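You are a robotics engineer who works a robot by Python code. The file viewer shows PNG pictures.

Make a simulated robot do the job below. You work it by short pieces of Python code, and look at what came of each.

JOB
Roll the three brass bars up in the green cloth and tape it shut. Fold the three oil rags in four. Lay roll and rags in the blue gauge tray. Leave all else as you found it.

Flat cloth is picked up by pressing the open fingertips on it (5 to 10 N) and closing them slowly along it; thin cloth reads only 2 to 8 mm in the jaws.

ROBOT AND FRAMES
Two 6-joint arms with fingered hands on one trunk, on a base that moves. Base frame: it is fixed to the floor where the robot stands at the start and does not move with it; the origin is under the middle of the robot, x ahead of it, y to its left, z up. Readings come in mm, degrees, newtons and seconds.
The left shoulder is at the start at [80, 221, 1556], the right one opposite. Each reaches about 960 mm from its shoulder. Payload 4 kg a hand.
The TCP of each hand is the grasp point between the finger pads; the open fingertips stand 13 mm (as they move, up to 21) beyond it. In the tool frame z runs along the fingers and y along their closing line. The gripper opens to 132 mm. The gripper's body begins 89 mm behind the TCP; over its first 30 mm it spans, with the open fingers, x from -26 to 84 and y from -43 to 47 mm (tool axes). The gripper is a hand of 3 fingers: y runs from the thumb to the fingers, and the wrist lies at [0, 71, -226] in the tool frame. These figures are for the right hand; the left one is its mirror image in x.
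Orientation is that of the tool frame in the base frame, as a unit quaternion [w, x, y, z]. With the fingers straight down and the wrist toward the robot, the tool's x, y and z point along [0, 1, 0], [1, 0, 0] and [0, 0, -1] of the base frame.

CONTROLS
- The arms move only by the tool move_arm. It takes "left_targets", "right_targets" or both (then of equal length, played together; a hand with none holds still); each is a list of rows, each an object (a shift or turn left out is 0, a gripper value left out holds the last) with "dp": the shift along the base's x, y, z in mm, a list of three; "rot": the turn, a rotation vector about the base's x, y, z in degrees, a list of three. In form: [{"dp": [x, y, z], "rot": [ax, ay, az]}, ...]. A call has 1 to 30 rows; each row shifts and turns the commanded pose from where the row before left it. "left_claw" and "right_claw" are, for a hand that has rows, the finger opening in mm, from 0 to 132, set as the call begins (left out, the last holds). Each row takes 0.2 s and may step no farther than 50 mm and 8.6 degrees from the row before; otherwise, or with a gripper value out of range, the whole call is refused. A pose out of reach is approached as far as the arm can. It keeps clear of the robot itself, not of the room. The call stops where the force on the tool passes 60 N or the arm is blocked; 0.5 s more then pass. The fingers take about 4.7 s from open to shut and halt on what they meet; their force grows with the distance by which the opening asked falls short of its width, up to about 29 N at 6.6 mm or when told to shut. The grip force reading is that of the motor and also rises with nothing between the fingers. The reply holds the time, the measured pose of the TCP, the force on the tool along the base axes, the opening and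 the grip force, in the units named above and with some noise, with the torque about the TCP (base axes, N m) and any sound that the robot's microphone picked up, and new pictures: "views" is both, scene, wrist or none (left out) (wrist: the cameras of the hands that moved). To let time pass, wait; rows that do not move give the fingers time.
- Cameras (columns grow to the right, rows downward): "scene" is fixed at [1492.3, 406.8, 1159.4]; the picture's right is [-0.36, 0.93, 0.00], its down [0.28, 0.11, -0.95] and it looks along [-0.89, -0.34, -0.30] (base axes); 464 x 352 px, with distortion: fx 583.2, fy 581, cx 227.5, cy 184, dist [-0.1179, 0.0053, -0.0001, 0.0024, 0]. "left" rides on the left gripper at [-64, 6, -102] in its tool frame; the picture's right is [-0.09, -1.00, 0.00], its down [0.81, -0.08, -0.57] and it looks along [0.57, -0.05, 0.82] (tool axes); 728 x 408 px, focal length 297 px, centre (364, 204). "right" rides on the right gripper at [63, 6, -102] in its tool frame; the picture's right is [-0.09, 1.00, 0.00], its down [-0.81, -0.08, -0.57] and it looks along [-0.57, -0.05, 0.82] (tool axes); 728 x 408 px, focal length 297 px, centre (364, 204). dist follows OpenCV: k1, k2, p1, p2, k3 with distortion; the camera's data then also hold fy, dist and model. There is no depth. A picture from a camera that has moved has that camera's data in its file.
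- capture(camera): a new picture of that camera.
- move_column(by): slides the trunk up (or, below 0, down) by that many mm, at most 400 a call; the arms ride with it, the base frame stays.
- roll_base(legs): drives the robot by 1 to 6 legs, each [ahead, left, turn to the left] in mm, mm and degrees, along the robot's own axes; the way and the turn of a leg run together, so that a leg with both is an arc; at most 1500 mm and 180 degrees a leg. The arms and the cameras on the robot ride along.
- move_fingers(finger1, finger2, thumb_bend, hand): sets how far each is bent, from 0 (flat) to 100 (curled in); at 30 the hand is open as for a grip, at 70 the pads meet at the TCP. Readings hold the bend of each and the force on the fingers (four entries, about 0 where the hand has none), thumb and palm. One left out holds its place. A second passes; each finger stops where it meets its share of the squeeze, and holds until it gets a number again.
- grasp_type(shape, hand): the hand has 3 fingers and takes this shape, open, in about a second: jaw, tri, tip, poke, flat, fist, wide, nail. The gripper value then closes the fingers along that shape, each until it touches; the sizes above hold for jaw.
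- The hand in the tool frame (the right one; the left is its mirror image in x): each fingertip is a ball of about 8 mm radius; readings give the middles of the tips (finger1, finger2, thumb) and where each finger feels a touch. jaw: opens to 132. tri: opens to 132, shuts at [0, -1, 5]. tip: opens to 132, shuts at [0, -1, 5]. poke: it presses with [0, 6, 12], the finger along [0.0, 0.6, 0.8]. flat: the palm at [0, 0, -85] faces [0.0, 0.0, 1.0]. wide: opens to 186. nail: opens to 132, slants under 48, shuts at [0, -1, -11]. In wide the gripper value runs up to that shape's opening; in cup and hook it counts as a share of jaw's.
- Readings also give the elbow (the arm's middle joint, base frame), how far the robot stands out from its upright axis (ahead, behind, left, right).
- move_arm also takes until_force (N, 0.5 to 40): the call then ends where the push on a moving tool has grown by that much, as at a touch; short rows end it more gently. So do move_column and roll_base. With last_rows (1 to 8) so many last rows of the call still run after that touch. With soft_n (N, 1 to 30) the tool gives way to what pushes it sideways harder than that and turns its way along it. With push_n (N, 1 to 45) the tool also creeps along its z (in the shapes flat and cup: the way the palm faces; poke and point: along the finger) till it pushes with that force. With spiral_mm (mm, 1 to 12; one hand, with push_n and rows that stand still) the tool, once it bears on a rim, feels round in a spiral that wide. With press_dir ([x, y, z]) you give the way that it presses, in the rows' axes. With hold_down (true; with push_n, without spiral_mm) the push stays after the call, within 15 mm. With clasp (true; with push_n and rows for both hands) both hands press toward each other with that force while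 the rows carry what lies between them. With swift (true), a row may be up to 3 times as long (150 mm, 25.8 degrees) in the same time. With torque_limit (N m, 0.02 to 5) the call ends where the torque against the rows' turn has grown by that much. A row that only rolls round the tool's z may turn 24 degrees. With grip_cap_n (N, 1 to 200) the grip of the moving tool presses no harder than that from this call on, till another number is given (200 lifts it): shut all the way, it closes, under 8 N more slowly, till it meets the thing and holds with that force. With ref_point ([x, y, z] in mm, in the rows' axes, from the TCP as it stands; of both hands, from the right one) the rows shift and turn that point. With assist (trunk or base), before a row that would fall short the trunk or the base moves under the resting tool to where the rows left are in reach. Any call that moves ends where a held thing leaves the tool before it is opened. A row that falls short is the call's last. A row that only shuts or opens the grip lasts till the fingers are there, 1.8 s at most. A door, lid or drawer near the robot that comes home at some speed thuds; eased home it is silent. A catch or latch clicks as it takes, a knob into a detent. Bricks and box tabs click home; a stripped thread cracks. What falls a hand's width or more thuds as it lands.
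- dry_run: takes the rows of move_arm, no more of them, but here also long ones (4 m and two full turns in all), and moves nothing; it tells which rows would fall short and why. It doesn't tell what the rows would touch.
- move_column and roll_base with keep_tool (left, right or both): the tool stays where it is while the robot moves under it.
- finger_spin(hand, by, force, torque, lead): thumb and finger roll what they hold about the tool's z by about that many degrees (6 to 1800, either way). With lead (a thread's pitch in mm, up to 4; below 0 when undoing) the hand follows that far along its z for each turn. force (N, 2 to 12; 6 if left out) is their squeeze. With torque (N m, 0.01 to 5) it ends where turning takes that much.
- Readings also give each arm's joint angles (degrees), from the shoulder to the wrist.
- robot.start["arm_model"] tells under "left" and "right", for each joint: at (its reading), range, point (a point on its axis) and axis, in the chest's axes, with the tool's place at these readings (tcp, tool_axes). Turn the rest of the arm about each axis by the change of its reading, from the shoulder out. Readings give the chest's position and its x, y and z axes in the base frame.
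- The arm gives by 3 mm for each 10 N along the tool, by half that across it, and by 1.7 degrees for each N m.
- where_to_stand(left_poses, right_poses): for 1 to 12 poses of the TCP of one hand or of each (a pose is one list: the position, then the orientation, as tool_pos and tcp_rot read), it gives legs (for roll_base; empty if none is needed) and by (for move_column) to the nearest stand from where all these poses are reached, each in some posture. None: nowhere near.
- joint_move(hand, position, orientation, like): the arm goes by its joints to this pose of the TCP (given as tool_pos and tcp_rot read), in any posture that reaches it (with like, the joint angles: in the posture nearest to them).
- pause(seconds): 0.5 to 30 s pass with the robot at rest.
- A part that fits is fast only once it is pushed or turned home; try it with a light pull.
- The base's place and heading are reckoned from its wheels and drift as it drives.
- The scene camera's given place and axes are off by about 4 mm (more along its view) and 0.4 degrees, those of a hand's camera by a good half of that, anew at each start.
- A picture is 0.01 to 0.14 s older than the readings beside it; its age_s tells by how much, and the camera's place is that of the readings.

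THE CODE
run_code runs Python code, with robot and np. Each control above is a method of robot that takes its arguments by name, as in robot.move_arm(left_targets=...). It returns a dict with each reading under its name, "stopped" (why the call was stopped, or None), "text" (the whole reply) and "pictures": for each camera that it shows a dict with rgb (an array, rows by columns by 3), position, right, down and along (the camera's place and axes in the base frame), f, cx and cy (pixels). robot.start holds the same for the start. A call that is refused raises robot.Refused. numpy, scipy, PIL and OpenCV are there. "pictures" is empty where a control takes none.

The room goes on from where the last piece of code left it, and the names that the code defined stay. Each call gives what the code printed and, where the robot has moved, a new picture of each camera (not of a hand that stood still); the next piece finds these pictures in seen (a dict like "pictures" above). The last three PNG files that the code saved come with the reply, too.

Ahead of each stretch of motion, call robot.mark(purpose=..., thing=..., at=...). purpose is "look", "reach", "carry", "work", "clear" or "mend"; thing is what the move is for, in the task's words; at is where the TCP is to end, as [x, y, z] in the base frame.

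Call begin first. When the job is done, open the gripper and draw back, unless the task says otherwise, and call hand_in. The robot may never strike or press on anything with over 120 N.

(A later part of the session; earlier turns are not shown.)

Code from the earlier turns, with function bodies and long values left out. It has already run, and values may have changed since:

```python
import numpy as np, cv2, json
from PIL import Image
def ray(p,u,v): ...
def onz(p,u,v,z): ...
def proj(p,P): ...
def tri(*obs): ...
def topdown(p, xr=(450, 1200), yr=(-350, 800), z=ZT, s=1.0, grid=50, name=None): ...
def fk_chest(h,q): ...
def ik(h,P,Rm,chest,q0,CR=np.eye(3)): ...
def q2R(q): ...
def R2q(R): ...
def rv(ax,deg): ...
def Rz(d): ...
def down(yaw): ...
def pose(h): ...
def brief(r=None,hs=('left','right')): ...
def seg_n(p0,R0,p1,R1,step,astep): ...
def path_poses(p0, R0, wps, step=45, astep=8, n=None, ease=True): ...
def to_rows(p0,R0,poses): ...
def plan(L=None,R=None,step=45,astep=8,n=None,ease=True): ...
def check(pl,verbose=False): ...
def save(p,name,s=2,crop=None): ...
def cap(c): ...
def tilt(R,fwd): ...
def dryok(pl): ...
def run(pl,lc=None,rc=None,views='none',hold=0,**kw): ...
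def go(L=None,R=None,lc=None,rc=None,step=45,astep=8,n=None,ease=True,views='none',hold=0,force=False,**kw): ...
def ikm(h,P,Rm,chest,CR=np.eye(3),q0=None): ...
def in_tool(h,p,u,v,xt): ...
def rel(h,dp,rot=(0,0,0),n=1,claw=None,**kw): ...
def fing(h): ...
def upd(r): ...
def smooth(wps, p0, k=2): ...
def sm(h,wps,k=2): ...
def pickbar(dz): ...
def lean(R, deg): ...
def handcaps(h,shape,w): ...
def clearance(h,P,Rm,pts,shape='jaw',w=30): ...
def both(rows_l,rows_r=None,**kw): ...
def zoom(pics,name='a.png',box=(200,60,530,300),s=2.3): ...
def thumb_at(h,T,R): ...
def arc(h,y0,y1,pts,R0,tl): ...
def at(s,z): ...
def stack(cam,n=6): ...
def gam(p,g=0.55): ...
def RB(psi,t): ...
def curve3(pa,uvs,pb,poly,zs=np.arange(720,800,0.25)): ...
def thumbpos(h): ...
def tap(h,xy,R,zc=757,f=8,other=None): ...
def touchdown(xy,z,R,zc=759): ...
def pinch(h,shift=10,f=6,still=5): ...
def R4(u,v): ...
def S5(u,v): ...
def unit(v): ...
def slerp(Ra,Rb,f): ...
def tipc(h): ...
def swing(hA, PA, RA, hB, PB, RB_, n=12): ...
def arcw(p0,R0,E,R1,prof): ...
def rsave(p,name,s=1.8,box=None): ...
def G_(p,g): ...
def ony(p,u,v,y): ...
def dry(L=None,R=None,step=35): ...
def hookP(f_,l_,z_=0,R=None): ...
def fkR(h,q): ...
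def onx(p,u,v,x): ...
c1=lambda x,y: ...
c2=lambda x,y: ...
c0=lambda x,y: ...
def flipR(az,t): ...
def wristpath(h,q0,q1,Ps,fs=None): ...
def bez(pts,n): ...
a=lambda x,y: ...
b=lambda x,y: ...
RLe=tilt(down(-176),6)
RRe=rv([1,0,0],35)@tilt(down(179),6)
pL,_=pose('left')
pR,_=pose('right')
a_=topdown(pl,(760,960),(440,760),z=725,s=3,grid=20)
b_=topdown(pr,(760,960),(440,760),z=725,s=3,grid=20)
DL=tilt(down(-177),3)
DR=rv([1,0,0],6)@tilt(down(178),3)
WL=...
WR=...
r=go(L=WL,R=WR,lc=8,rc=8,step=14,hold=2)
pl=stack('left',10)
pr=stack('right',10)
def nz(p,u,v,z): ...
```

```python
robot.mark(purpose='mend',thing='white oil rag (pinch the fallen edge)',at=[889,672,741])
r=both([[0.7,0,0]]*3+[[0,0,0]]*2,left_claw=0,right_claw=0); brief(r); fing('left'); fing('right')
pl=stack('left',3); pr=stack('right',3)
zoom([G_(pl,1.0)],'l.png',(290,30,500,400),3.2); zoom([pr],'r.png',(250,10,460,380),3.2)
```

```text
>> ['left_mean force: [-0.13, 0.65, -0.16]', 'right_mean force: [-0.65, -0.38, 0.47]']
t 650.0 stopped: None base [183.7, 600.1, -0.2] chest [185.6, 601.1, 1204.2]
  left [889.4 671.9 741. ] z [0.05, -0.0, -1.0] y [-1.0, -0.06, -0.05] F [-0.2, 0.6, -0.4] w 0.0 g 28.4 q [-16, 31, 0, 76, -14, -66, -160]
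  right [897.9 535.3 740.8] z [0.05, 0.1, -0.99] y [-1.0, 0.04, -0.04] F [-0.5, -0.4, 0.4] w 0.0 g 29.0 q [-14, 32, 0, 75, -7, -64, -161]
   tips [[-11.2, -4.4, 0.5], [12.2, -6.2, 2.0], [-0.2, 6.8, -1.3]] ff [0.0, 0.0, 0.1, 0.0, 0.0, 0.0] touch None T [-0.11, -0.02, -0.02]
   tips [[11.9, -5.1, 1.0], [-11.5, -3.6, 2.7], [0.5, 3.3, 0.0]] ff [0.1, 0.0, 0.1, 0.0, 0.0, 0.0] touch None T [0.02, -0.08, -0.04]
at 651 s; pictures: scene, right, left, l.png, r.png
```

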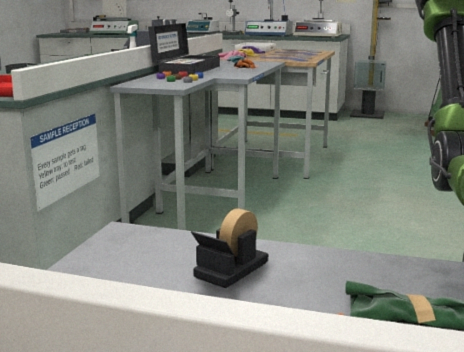

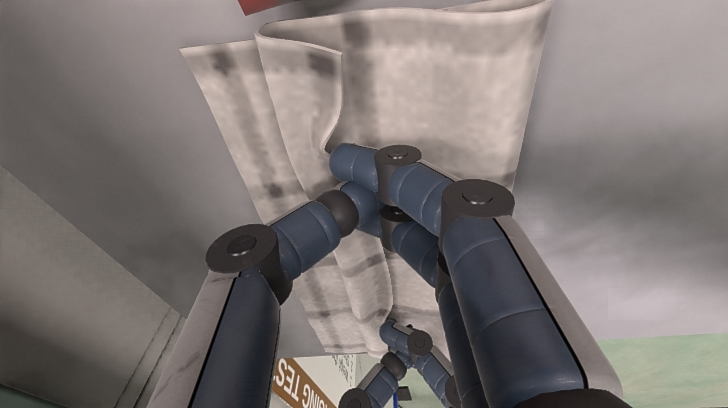

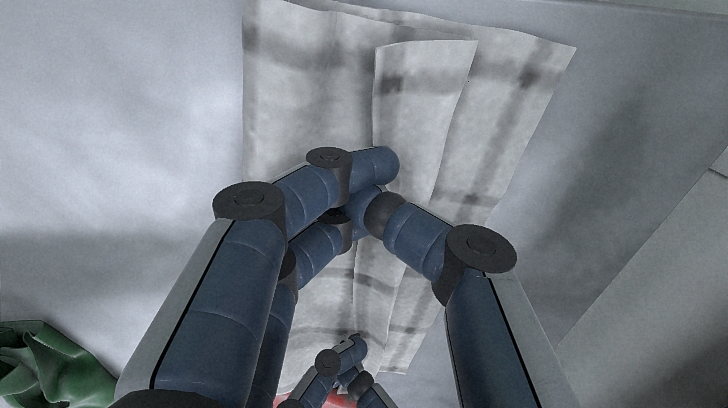

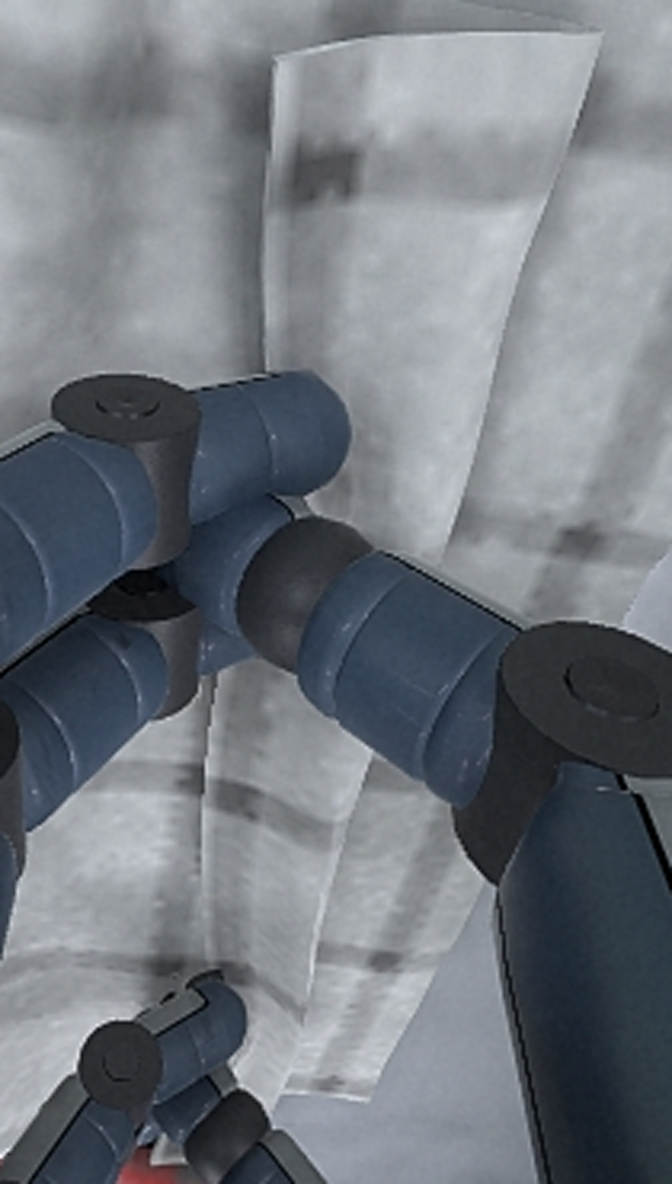

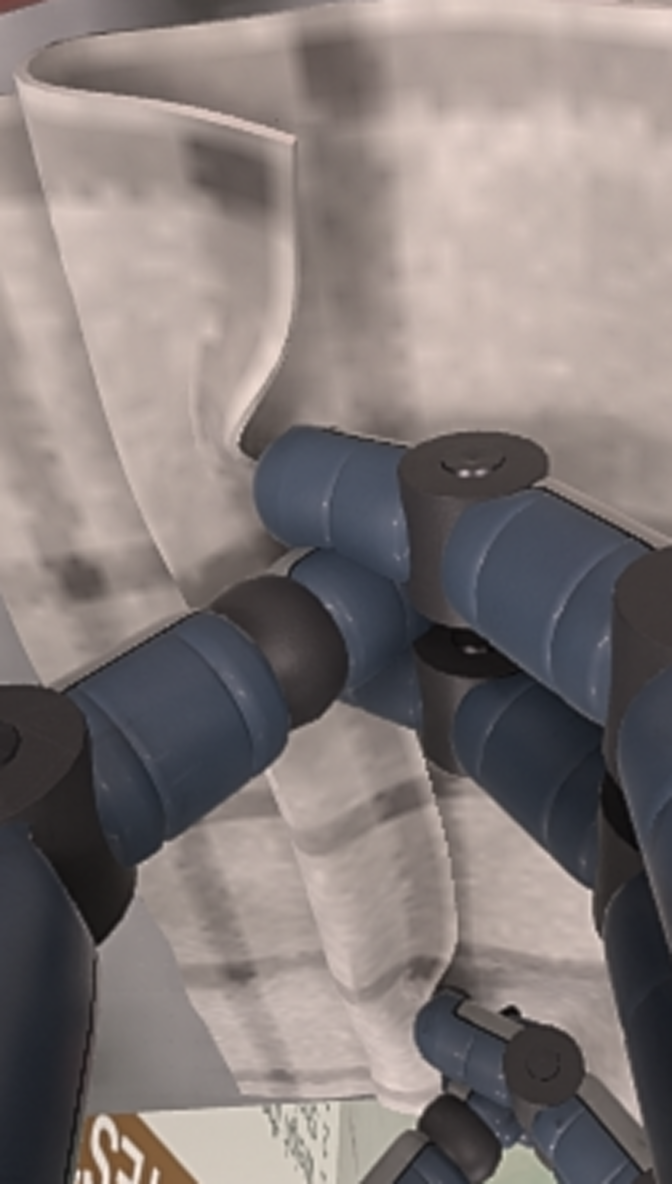

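```python
robot.mark(purpose='mend',thing='white oil rag (turn the fallen edge over)',at=[899,672,759])
r=both([[2,0,6],[3,0,6],[5,0,6],[0,0,0]]); brief(r); fing('left'); fing('right')
pl=stack('left',3); pr=stack('right',3)
zoom([G_(pl,1.0)],'l.png',(260,30,500,400),3.2); zoom([pr],'r.png',(230,10,480,380),3.2)
```

```text
t 653.1 stopped: None base [183.7, 600.1, -0.2] chest [185.6, 601.1, 1204.2]
  left [899.6 672.2 758.7] z [0.05, -0.0, -1.0] y [-1.0, -0.06, -0.05] F [0.1, 0.6, -0.5] w 0.0 g 2.5 q [-16, 33, 0, 75, -14, -68, -160]
  right [907.5 534.7 759.2] z [0.05, 0.1, -0.99] y [-1.0, 0.04, -0.04] F [-0.3, -0.3, 0.3] w 0.0 g 14.8 q [-14, 34, 0, 74, -7, -65, -162]
   tips [[-12.4, -2.7, 1.6], [11.9, -5.1, 0.6], [0.4, 2.4, -1.0]] ff [0.0, 0.1, 0.0, 0.0, 0.1, 0.0] touch None T [-0.1, 0.03, 0.0]
   tips [[12.3, -4.1, 2.5], [-11.5, -3.6, 2.7], [-0.3, 3.3, 1.3]] ff [0.1, 0.1, 0.1, 0.0, 0.0, 0.0] touch None T [0.01, -0.07, -0.05]
at 654 s; pictures: scene, right, left, l.png, r.png
```

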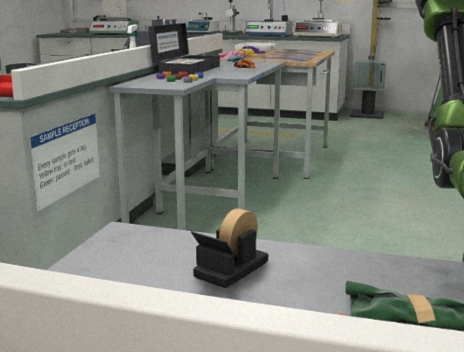

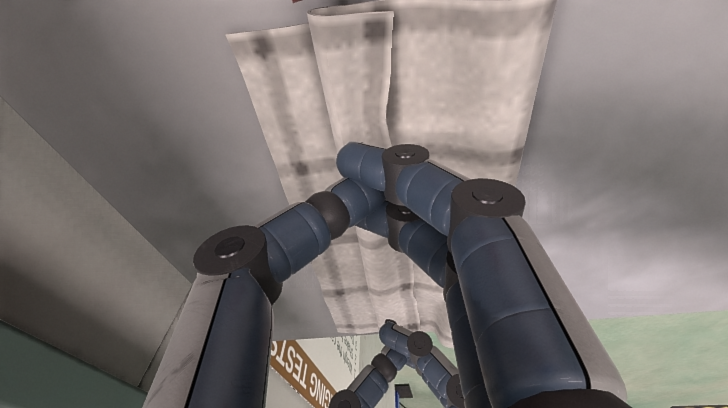

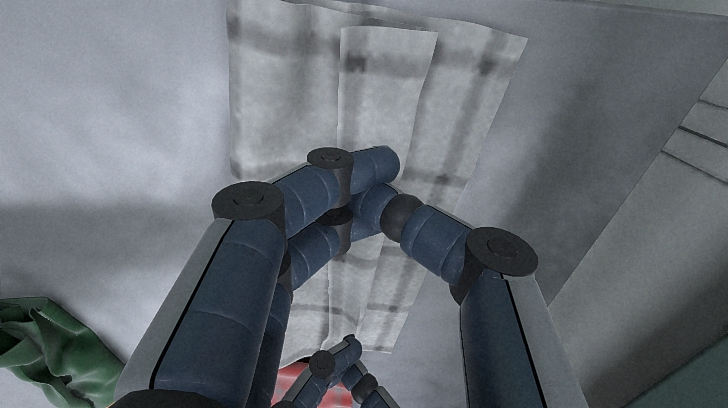

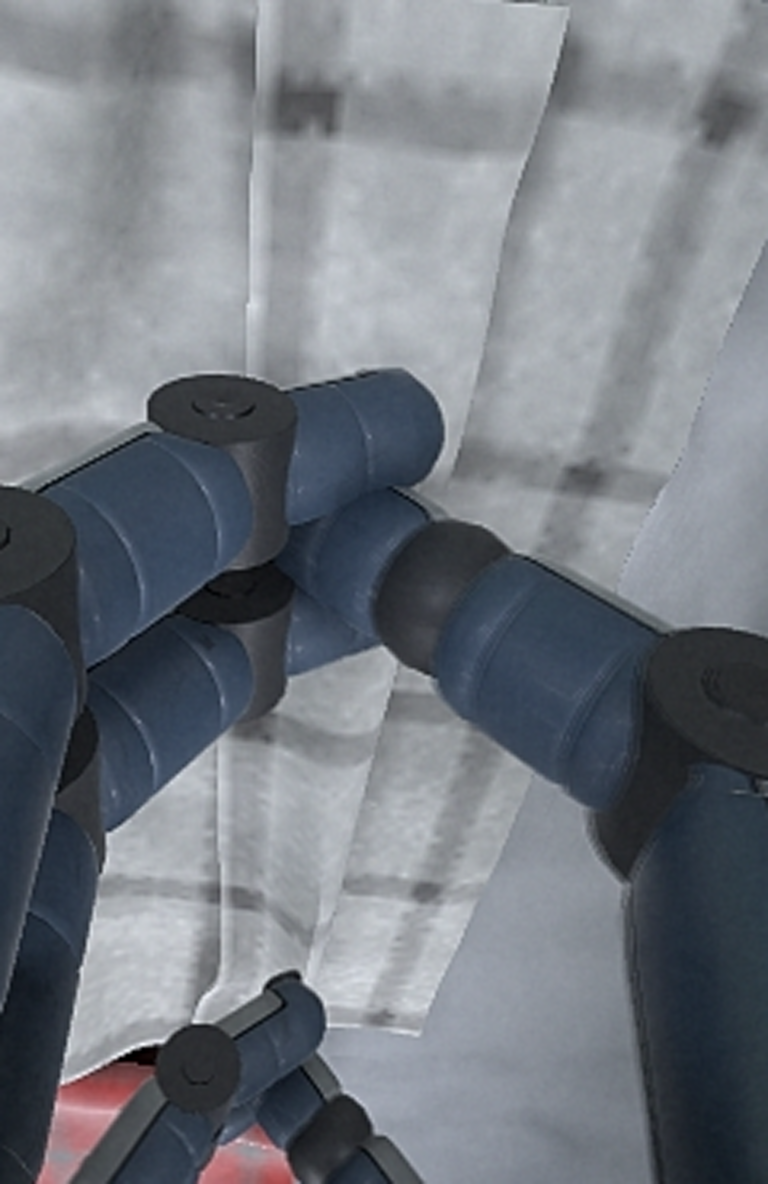

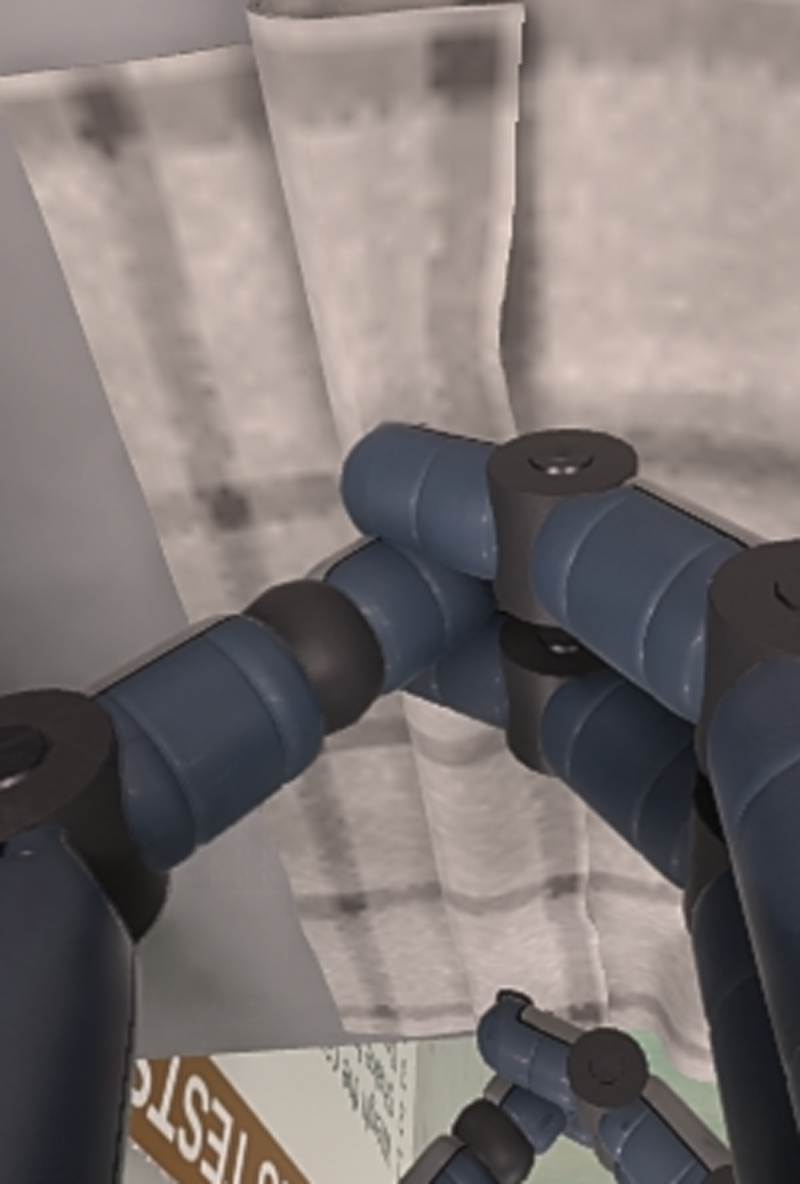

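```python
import inspect
pl=stack('left',4); pr=stack('right',4)
save(pl,'l.png',2); save(pr,'r.png',2)
print(pose('left')); print(pose('right'))
```

```text
(array([899.6, 672.2, 758.7]), array([[ 0.1, -1. ,  0. ],
       [-1. , -0.1, -0. ],
       [ 0. , -0. , -1. ]]))
(array([907.5, 534.7, 759.2]), array([[-0. , -1. ,  0. ],
       [-1. ,  0. ,  0.1],
       [-0.1, -0. , -1. ]]))
at 654 s; pictures: l.png, r.png
```

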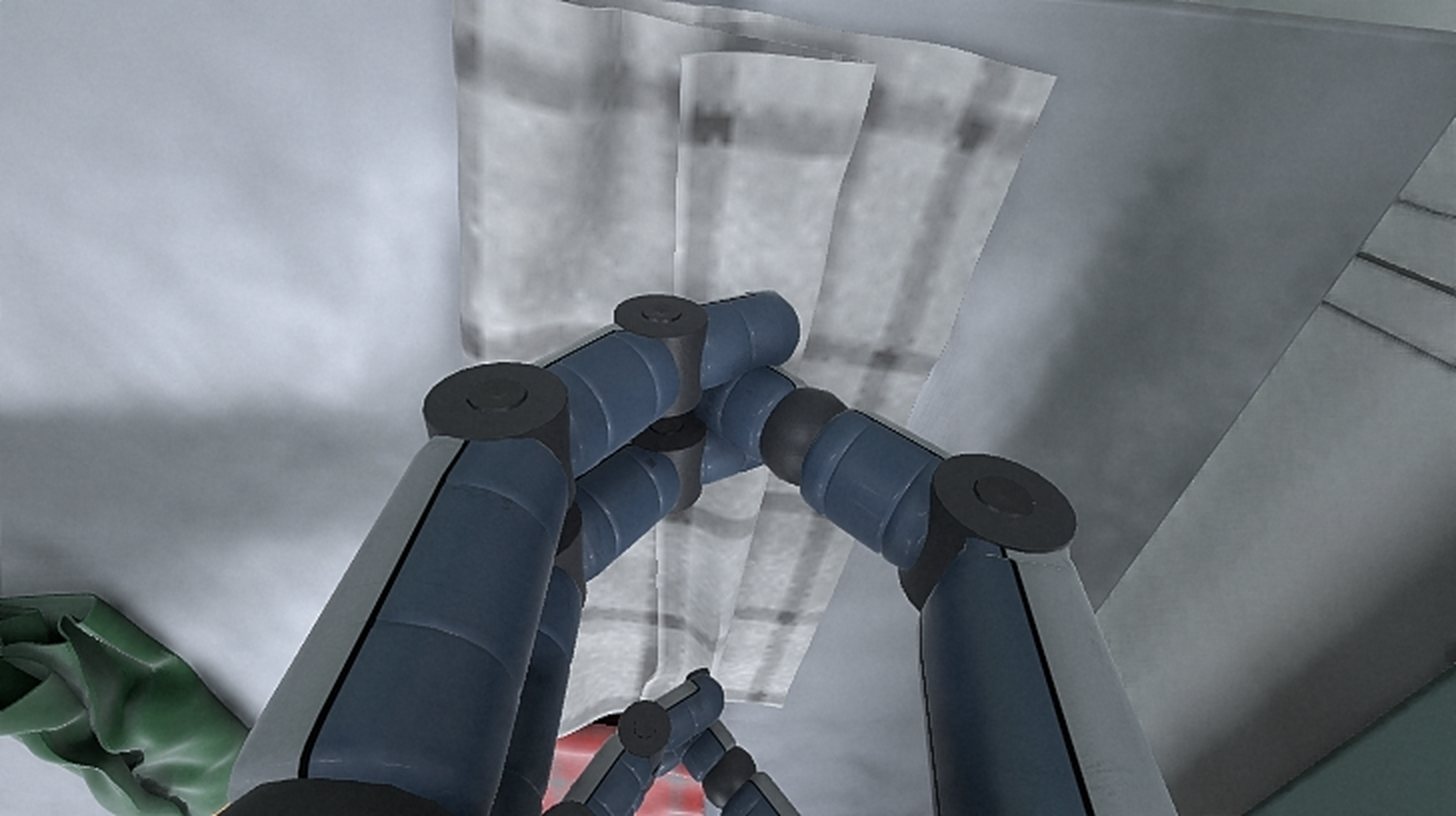

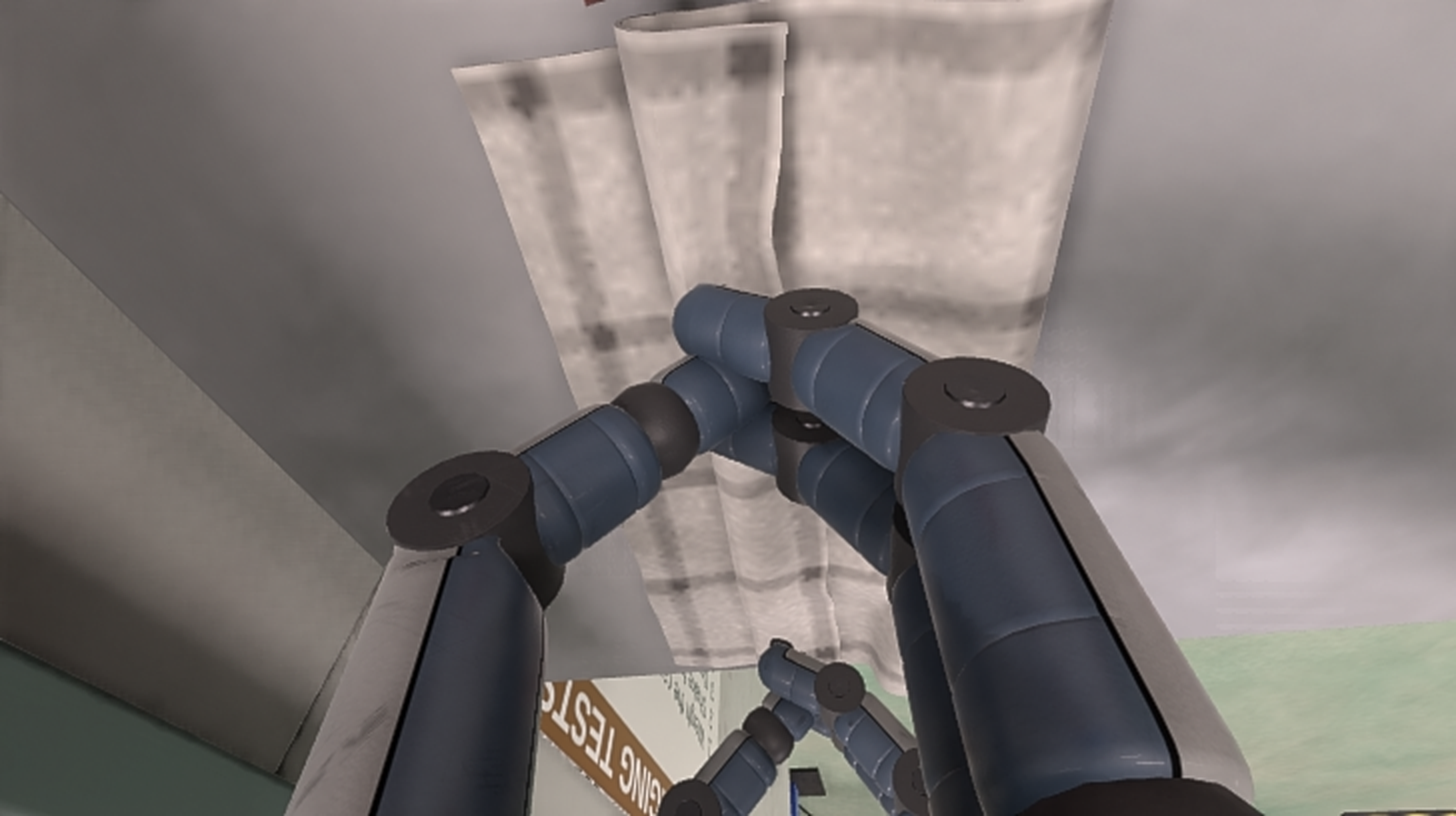

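```python
a=topdown(pl,(800,990),(450,760),z=732,s=3,grid=25); b=topdown(pr,(800,990),(450,760),z=732,s=3,grid=25)
Image.fromarray(np.vstack([a,b])).save('td.png')
brief()
fing('left'); fing('right')
```

```text
t 653.1 stopped: None base [183.7, 600.1, -0.2] chest [185.6, 601.1, 1204.2]
  left [899.6 672.2 758.7] z [0.05, -0.0, -1.0] y [-1.0, -0.06, -0.05] F [0.1, 0.6, -0.5] w 0.0 g 2.5 q [-16, 33, 0, 75, -14, -68, -160]
  right [907.5 534.7 759.2] z [0.05, 0.1, -0.99] y [-1.0, 0.04, -0.04] F [-0.3, -0.3, 0.3] w 0.0 g 14.8 q [-14, 34, 0, 74, -7, -65, -162]
   tips [[-12.4, -2.7, 1.6], [11.9, -5.1, 0.6], [0.4, 2.4, -1.0]] ff [0.0, 0.1, 0.0, 0.0, 0.1, 0.0] touch None T [-0.1, 0.03, 0.0]
   tips [[12.3, -4.1, 2.5], [-11.5, -3.6, 2.7], [-0.3, 3.3, 1.3]] ff [0.1, 0.1, 0.1, 0.0, 0.0, 0.0] touch None T [0.01, -0.07, -0.05]
at 654 s; pictures: td.png
```

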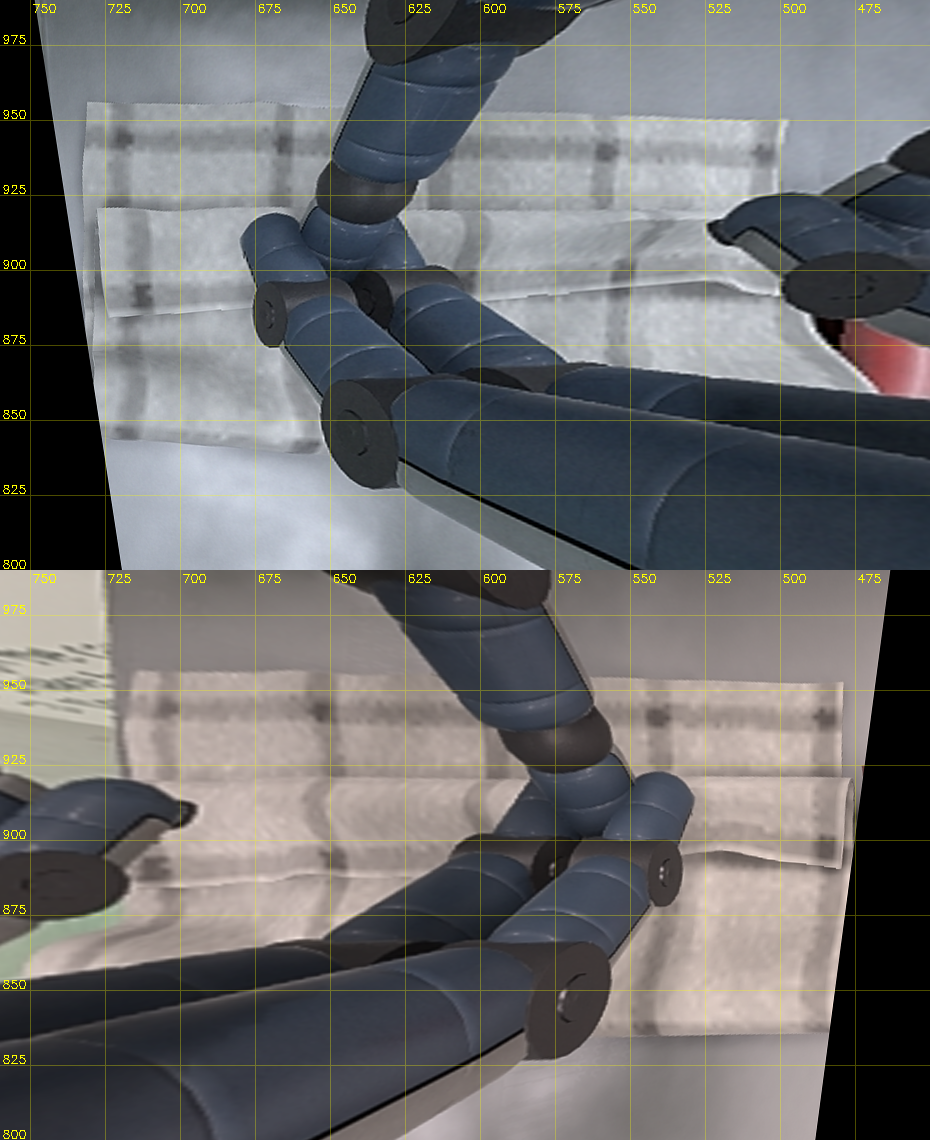

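```python
robot.mark(purpose='mend',thing='white oil rag',at=[880,673,740])
RL=tilt(down(-179),2.5); RR=rv([1,0,0],2)@tilt(down(178),2.5)
r=go(L=[([884,673,756],RL),([880,673,748],RL)],R=[([890,535,756],RR),([886,535,748],RR)],lc=12,rc=12,n=4,hold=4)
brief(r); fing('left'); fing('right')
pl=stack('left',3); pr=stack('right',3)
save(pl,'l.png',2); save(pr,'r.png',2)
```

```text
>> ['left_mean force: [0.37, 0.7, -0.07]', 'right_mean force: [-0.03, -0.07, 0.32]']
t 656.2 stopped: None base [183.7, 600.1, -0.2] chest [185.5, 601.1, 1204.2]
  left [880.2 672.5 747.9] z [0.05, -0.0, -1.0] y [-1.0, -0.02, -0.05] F [0.4, 0.5, -0.2] w 11.2 g 0.1 q [-16, 30, 0, 79, -12, -68, -163]
  right [885.9 535.7 747.4] z [0.04, 0.04, -1.0] y [-1.0, 0.03, -0.04] F [0.1, -0.2, 0.4] w 12.2 g 0.1 q [-16, 31, 0, 77, -11, -67, -161]
   tips [[-12.9, 14.9, 5.7], [12.4, 14.4, 5.6], [0.0, -14.9, 3.9]] ff [0.1, 0.0, 0.0, 0.1, 0.1, 0.0] touch None T [-0.08, 0.08, 0.01]
   tips [[12.6, 14.7, 4.9], [-13.0, 13.6, 4.8], [-0.9, -16.0, 3.5]] ff [0.0, 0.0, 0.1, 0.0, 0.0, 0.0] touch None T [0.02, 0.01, -0.03]
at 656 s; pictures: scene, right, left, l.png, r.png
```

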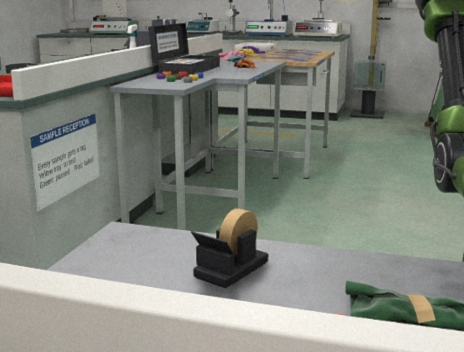

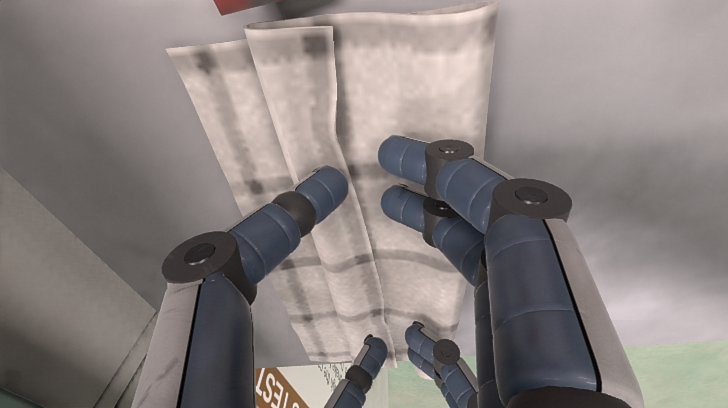

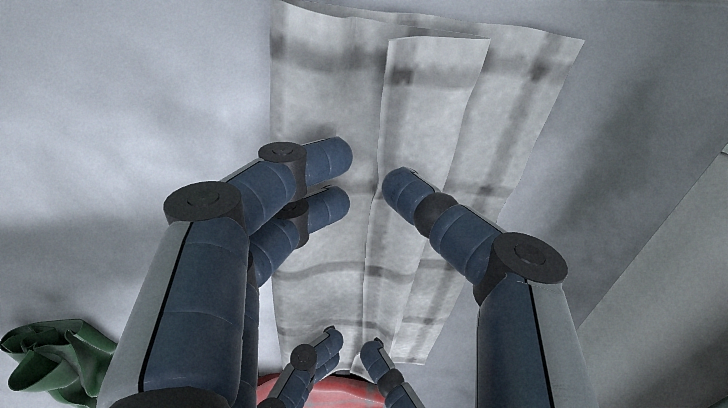

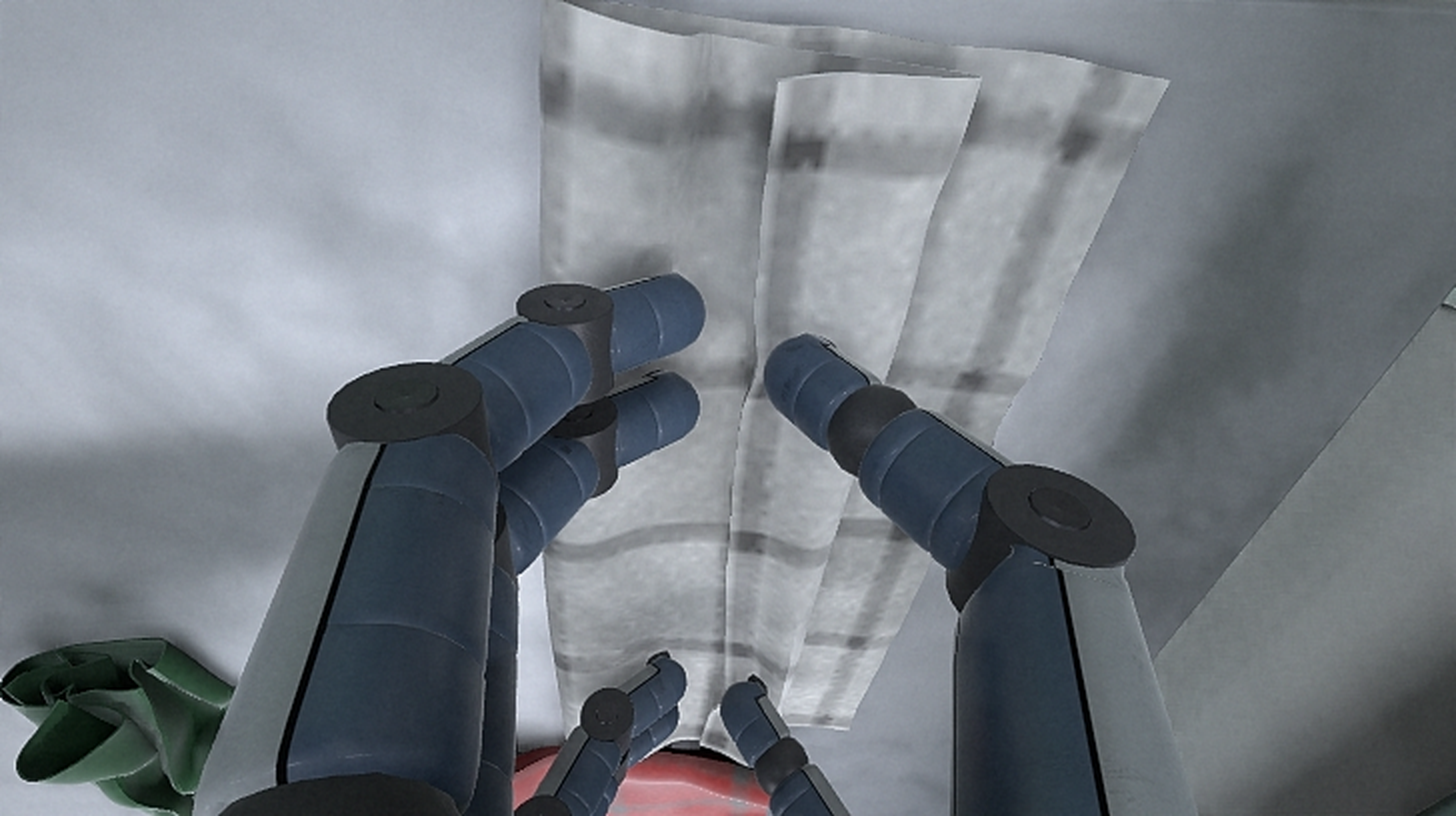

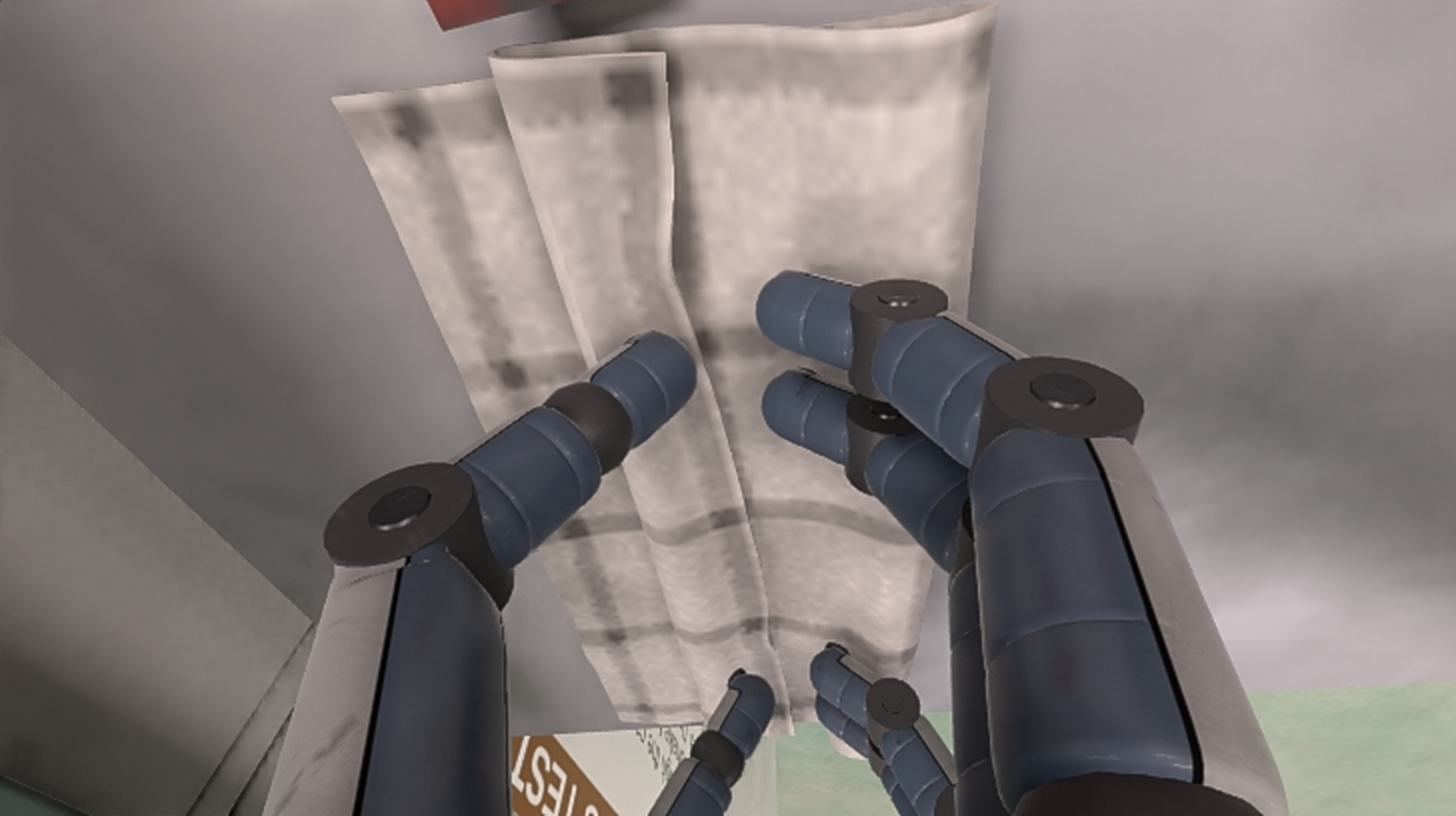

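```python
r=both([[0,0,-3.5]]*2+[[0,0,0]]*2,push_n=4,press_dir=[0,0,-1]); brief(r); fing('left'); fing('right')
# first part of the stroke: 12 -> 46 mm (1.2 s)
r=both([{'dp':[17/6,0,0],'rot':[0,1.2/6,0]}]*6,left_claw=46,right_claw=46,push_n=4,press_dir=[0,0,-1]); brief(r); fing('left'); fing('right')
pl=stack('left',3); pr=stack('right',3)
save(pl,'l.png',2); save(pr,'r.png',2)
```

```text
>> ['left_mean force: [-0.13, 0.84, 1.06]', 'right_mean force: [0.02, -0.03, 1.19]']
t 657.3 stopped: None base [183.7, 600.1, -0.2] chest [184.8, 601.2, 1204.3]
  left [879.8 672.6 736.3] z [0.05, -0.0, -1.0] y [-1.0, -0.02, -0.05] F [-0.6, 1.0, 3.6] w 11.2 g 0.1 q [-16, 29, 0, 78, -12, -66, -162]
  right [885.8 535.3 737.1] z [0.04, 0.03, -1.0] y [-1.0, 0.03, -0.04] F [-0.1, 0.1, 1.5] w 12.4 g 0.1 q [-15, 30, 0, 76, -11, -65, -161]
   tips [[-12.6, 13.5, 4.7], [11.2, 13.6, 5.3], [0.0, -14.9, 3.9]] ff [0.0, 0.0, 0.0, 0.0, 0.0, 0.0] touch None T [-0.09, 0.06, -0.03]
   tips [[12.4, 14.0, 5.4], [-13.0, 13.6, 4.8], [-0.9, -16.0, 3.5]] ff [0.1, 0.0, 0.0, 0.1, 0.1, 0.0] touch None T [-0.04, -0.02, -0.03]
t 659.1 stopped: None base [183.7, 600.1, -0.2] chest [185.2, 601.1, 1204.3]
  left [896.4 672.3 734.1] z [0.02, -0.0, -1.0] y [-1.0, -0.02, -0.02] F [-0.3, 0.9, 3.0] w 18.5 g 1.9 q [-15, 33, 0, 72, -12, -65, -163]
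  right [903.1 535.1 735.7] z [0.03, 0.04, -1.0] y [-1.0, 0.03, -0.02] F [0.1, -0.2, 1.0] w 20.5 g 2.8 q [-15, 34, 0, 70, -10, -64, -161]
   tips [[-12.1, 13.4, 4.1], [11.0, 14.2, 3.9], [0.3, -14.7, 1.3]] ff [0.0, 0.0, 0.0, 0.0, 0.0, 0.0] touch None T [-0.11, -0.06, -0.02]
   tips [[12.2, 19.8, 3.9], [-12.2, 13.6, 2.8], [0.1, -13.7, 2.5]] ff [0.0, 0.0, 0.0, 0.0, 0.1, 0.1] touch None T [0.0, 0.02, -0.03]
at 660 s; pictures: scene, right, left, l.png, r.png
```

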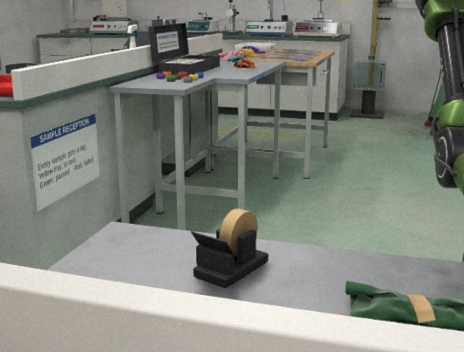

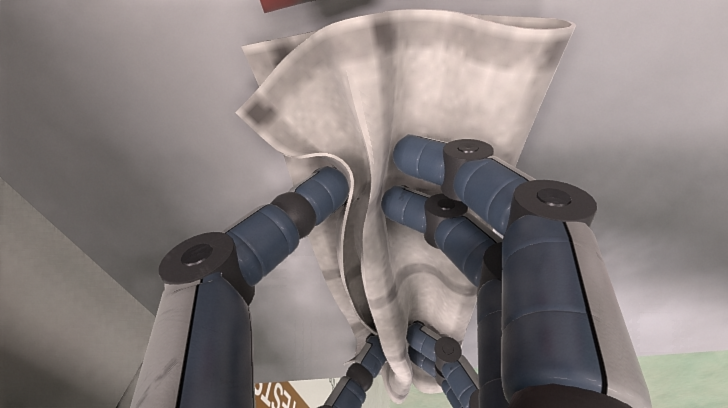

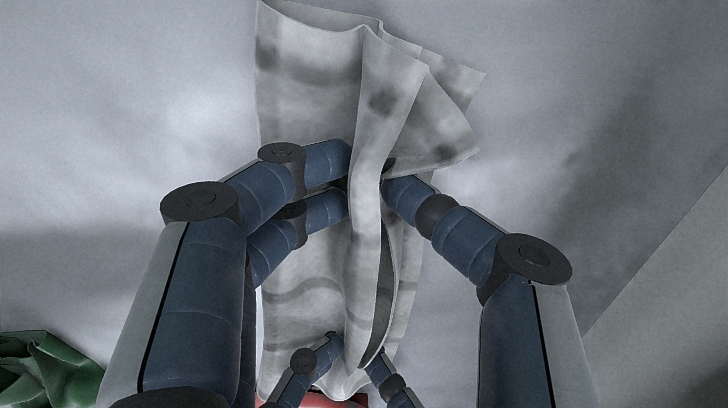

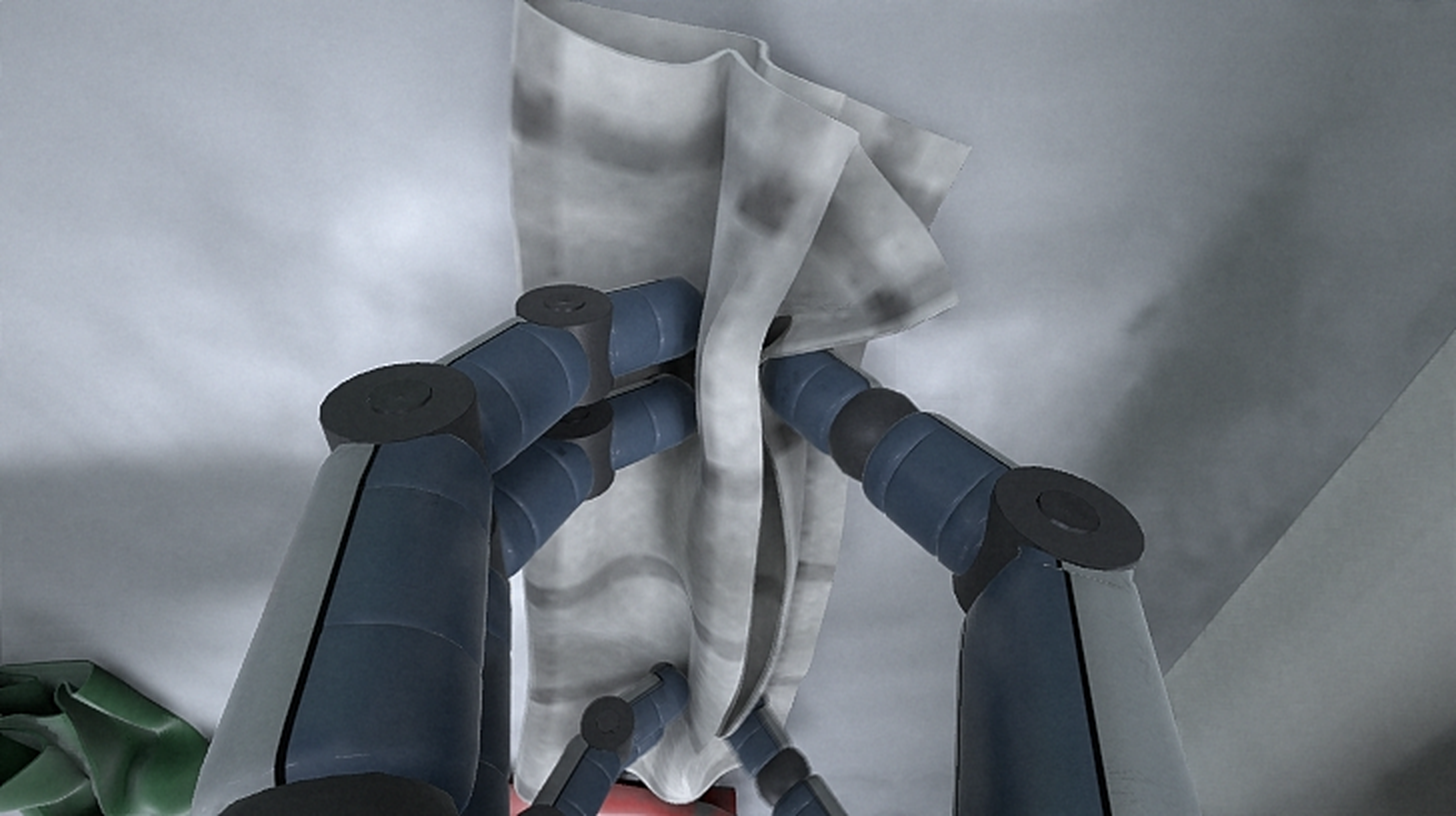

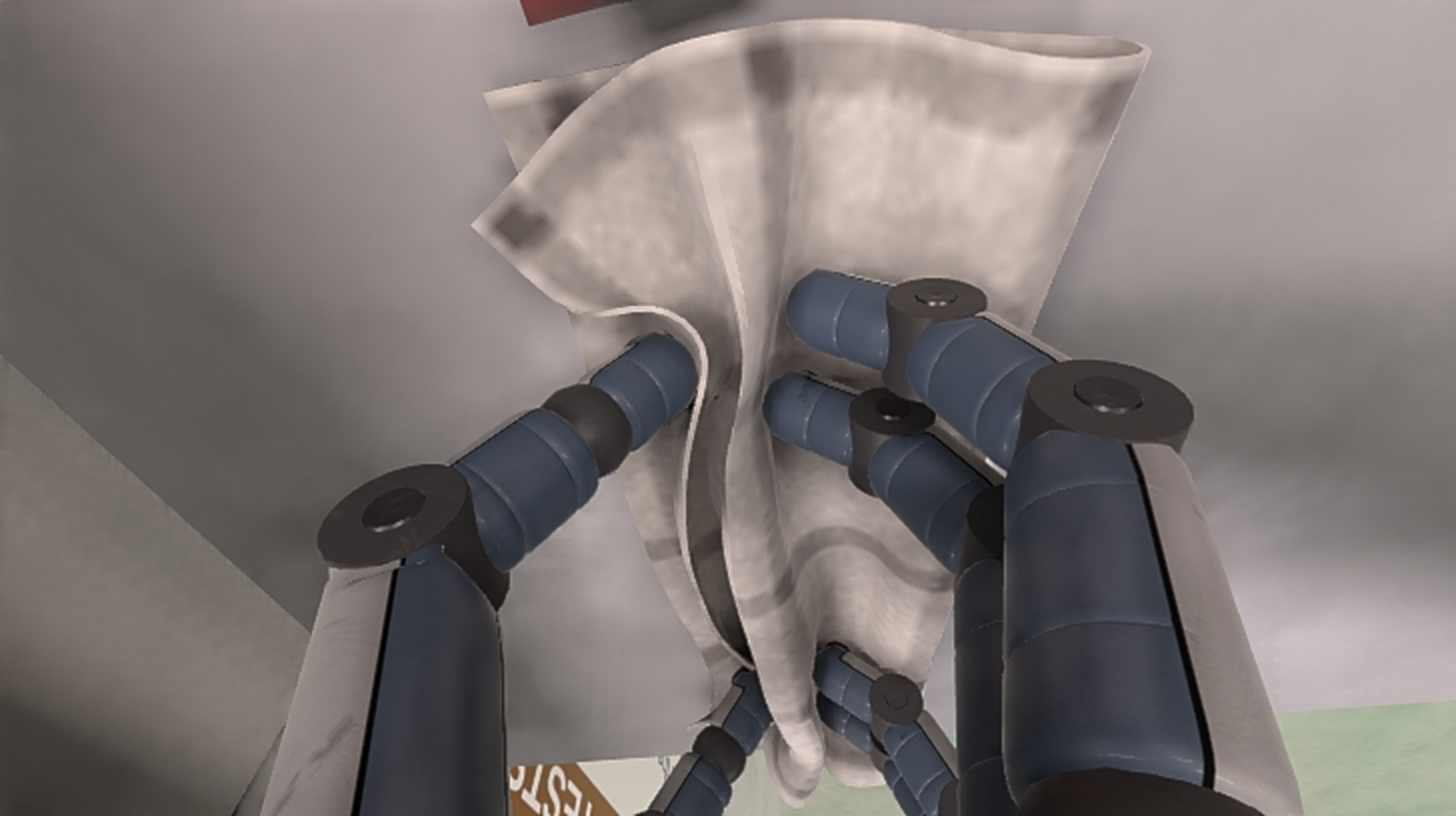

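```python
c=robot.capture(camera='left'); print(c['text'][:3000])
a=topdown(pl,(800,990),(450,760),z=730,s=3,grid=25); b=topdown(pr,(800,990),(450,760),z=730,s=3,grid=25)
Image.fromarray(np.vstack([a,b])).save('td.png')
print(r['text'])
```

```text
taken
clock: 659.1
left_tool_pos: [896.4, 672.3, 734.1]
left_tcp_rot: [-0.007, 0.713, -0.701, 0.009]
left_ft_force: [-0.3, 0.9, 3.0]
left_torque: [-0.11, -0.06, -0.02]
left_gripper_width: 18.5
left_grasp_force: 1.9
left_shape: jaw
left_bend: [67.0, 67.0, 65.0]
left_finger forces: [0.0, 0.0, 0.0, 0.0, 0.0, 0.0]
left_fingertips: [[-12.1, 13.4, 4.1], [11.0, 14.2, 3.9], [0.3, -14.7, 1.3]]
left_joint angles: [-15.2, 33.0, 0.0, 71.7, -11.6, -64.8, -162.8]
left_elbow: [489.0, 760.0, 910.0]
right_tool_pos: [903.1, 535.1, 735.7]
right_tcp_rot: [0.023, -0.695, 0.718, 0.005]
right_ft_force: [0.1, -0.2, 1.0]
right_torque: [0.0, 0.02, -0.03]
right_gripper_width: 20.5
right_grasp_force: 2.8
right_shape: wide
right_bend: [64.0, 68.0, 66.0]
right_finger forces: [0.0, 0.0, 0.0, 0.0, 0.1, 0.1]
right_fingertips: [[12.2, 19.8, 3.9], [-12.2, 13.6, 2.8], [0.1, -13.7, 2.5]]
right_joint angles: [-14.8, 33.9, 0.0, 70.4, -10.3, -63.8, -161.4]
right_elbow: [494.0, 442.0, 914.0]
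left joints allow a turn about the tool's z of: [0.0, -100.0]
right joints allow a turn about the tool's z of: [90.0, 0.0]
trunk travel left (down, up): [-457.0, 383.0]
robot x, y, heading: [183.7, 600.1, -0.2]
stands out: [780.0, 290.0, 310.0, 310.0]
chest position: [185.2, 601.1, 1204.3]
chest axes: [[1.0, 0.0004, -0.0031], [-0.0004, 1.0, 0.0], [0.0031, 0.0, 1.0]]
at 660 s; pictures: td.png
```

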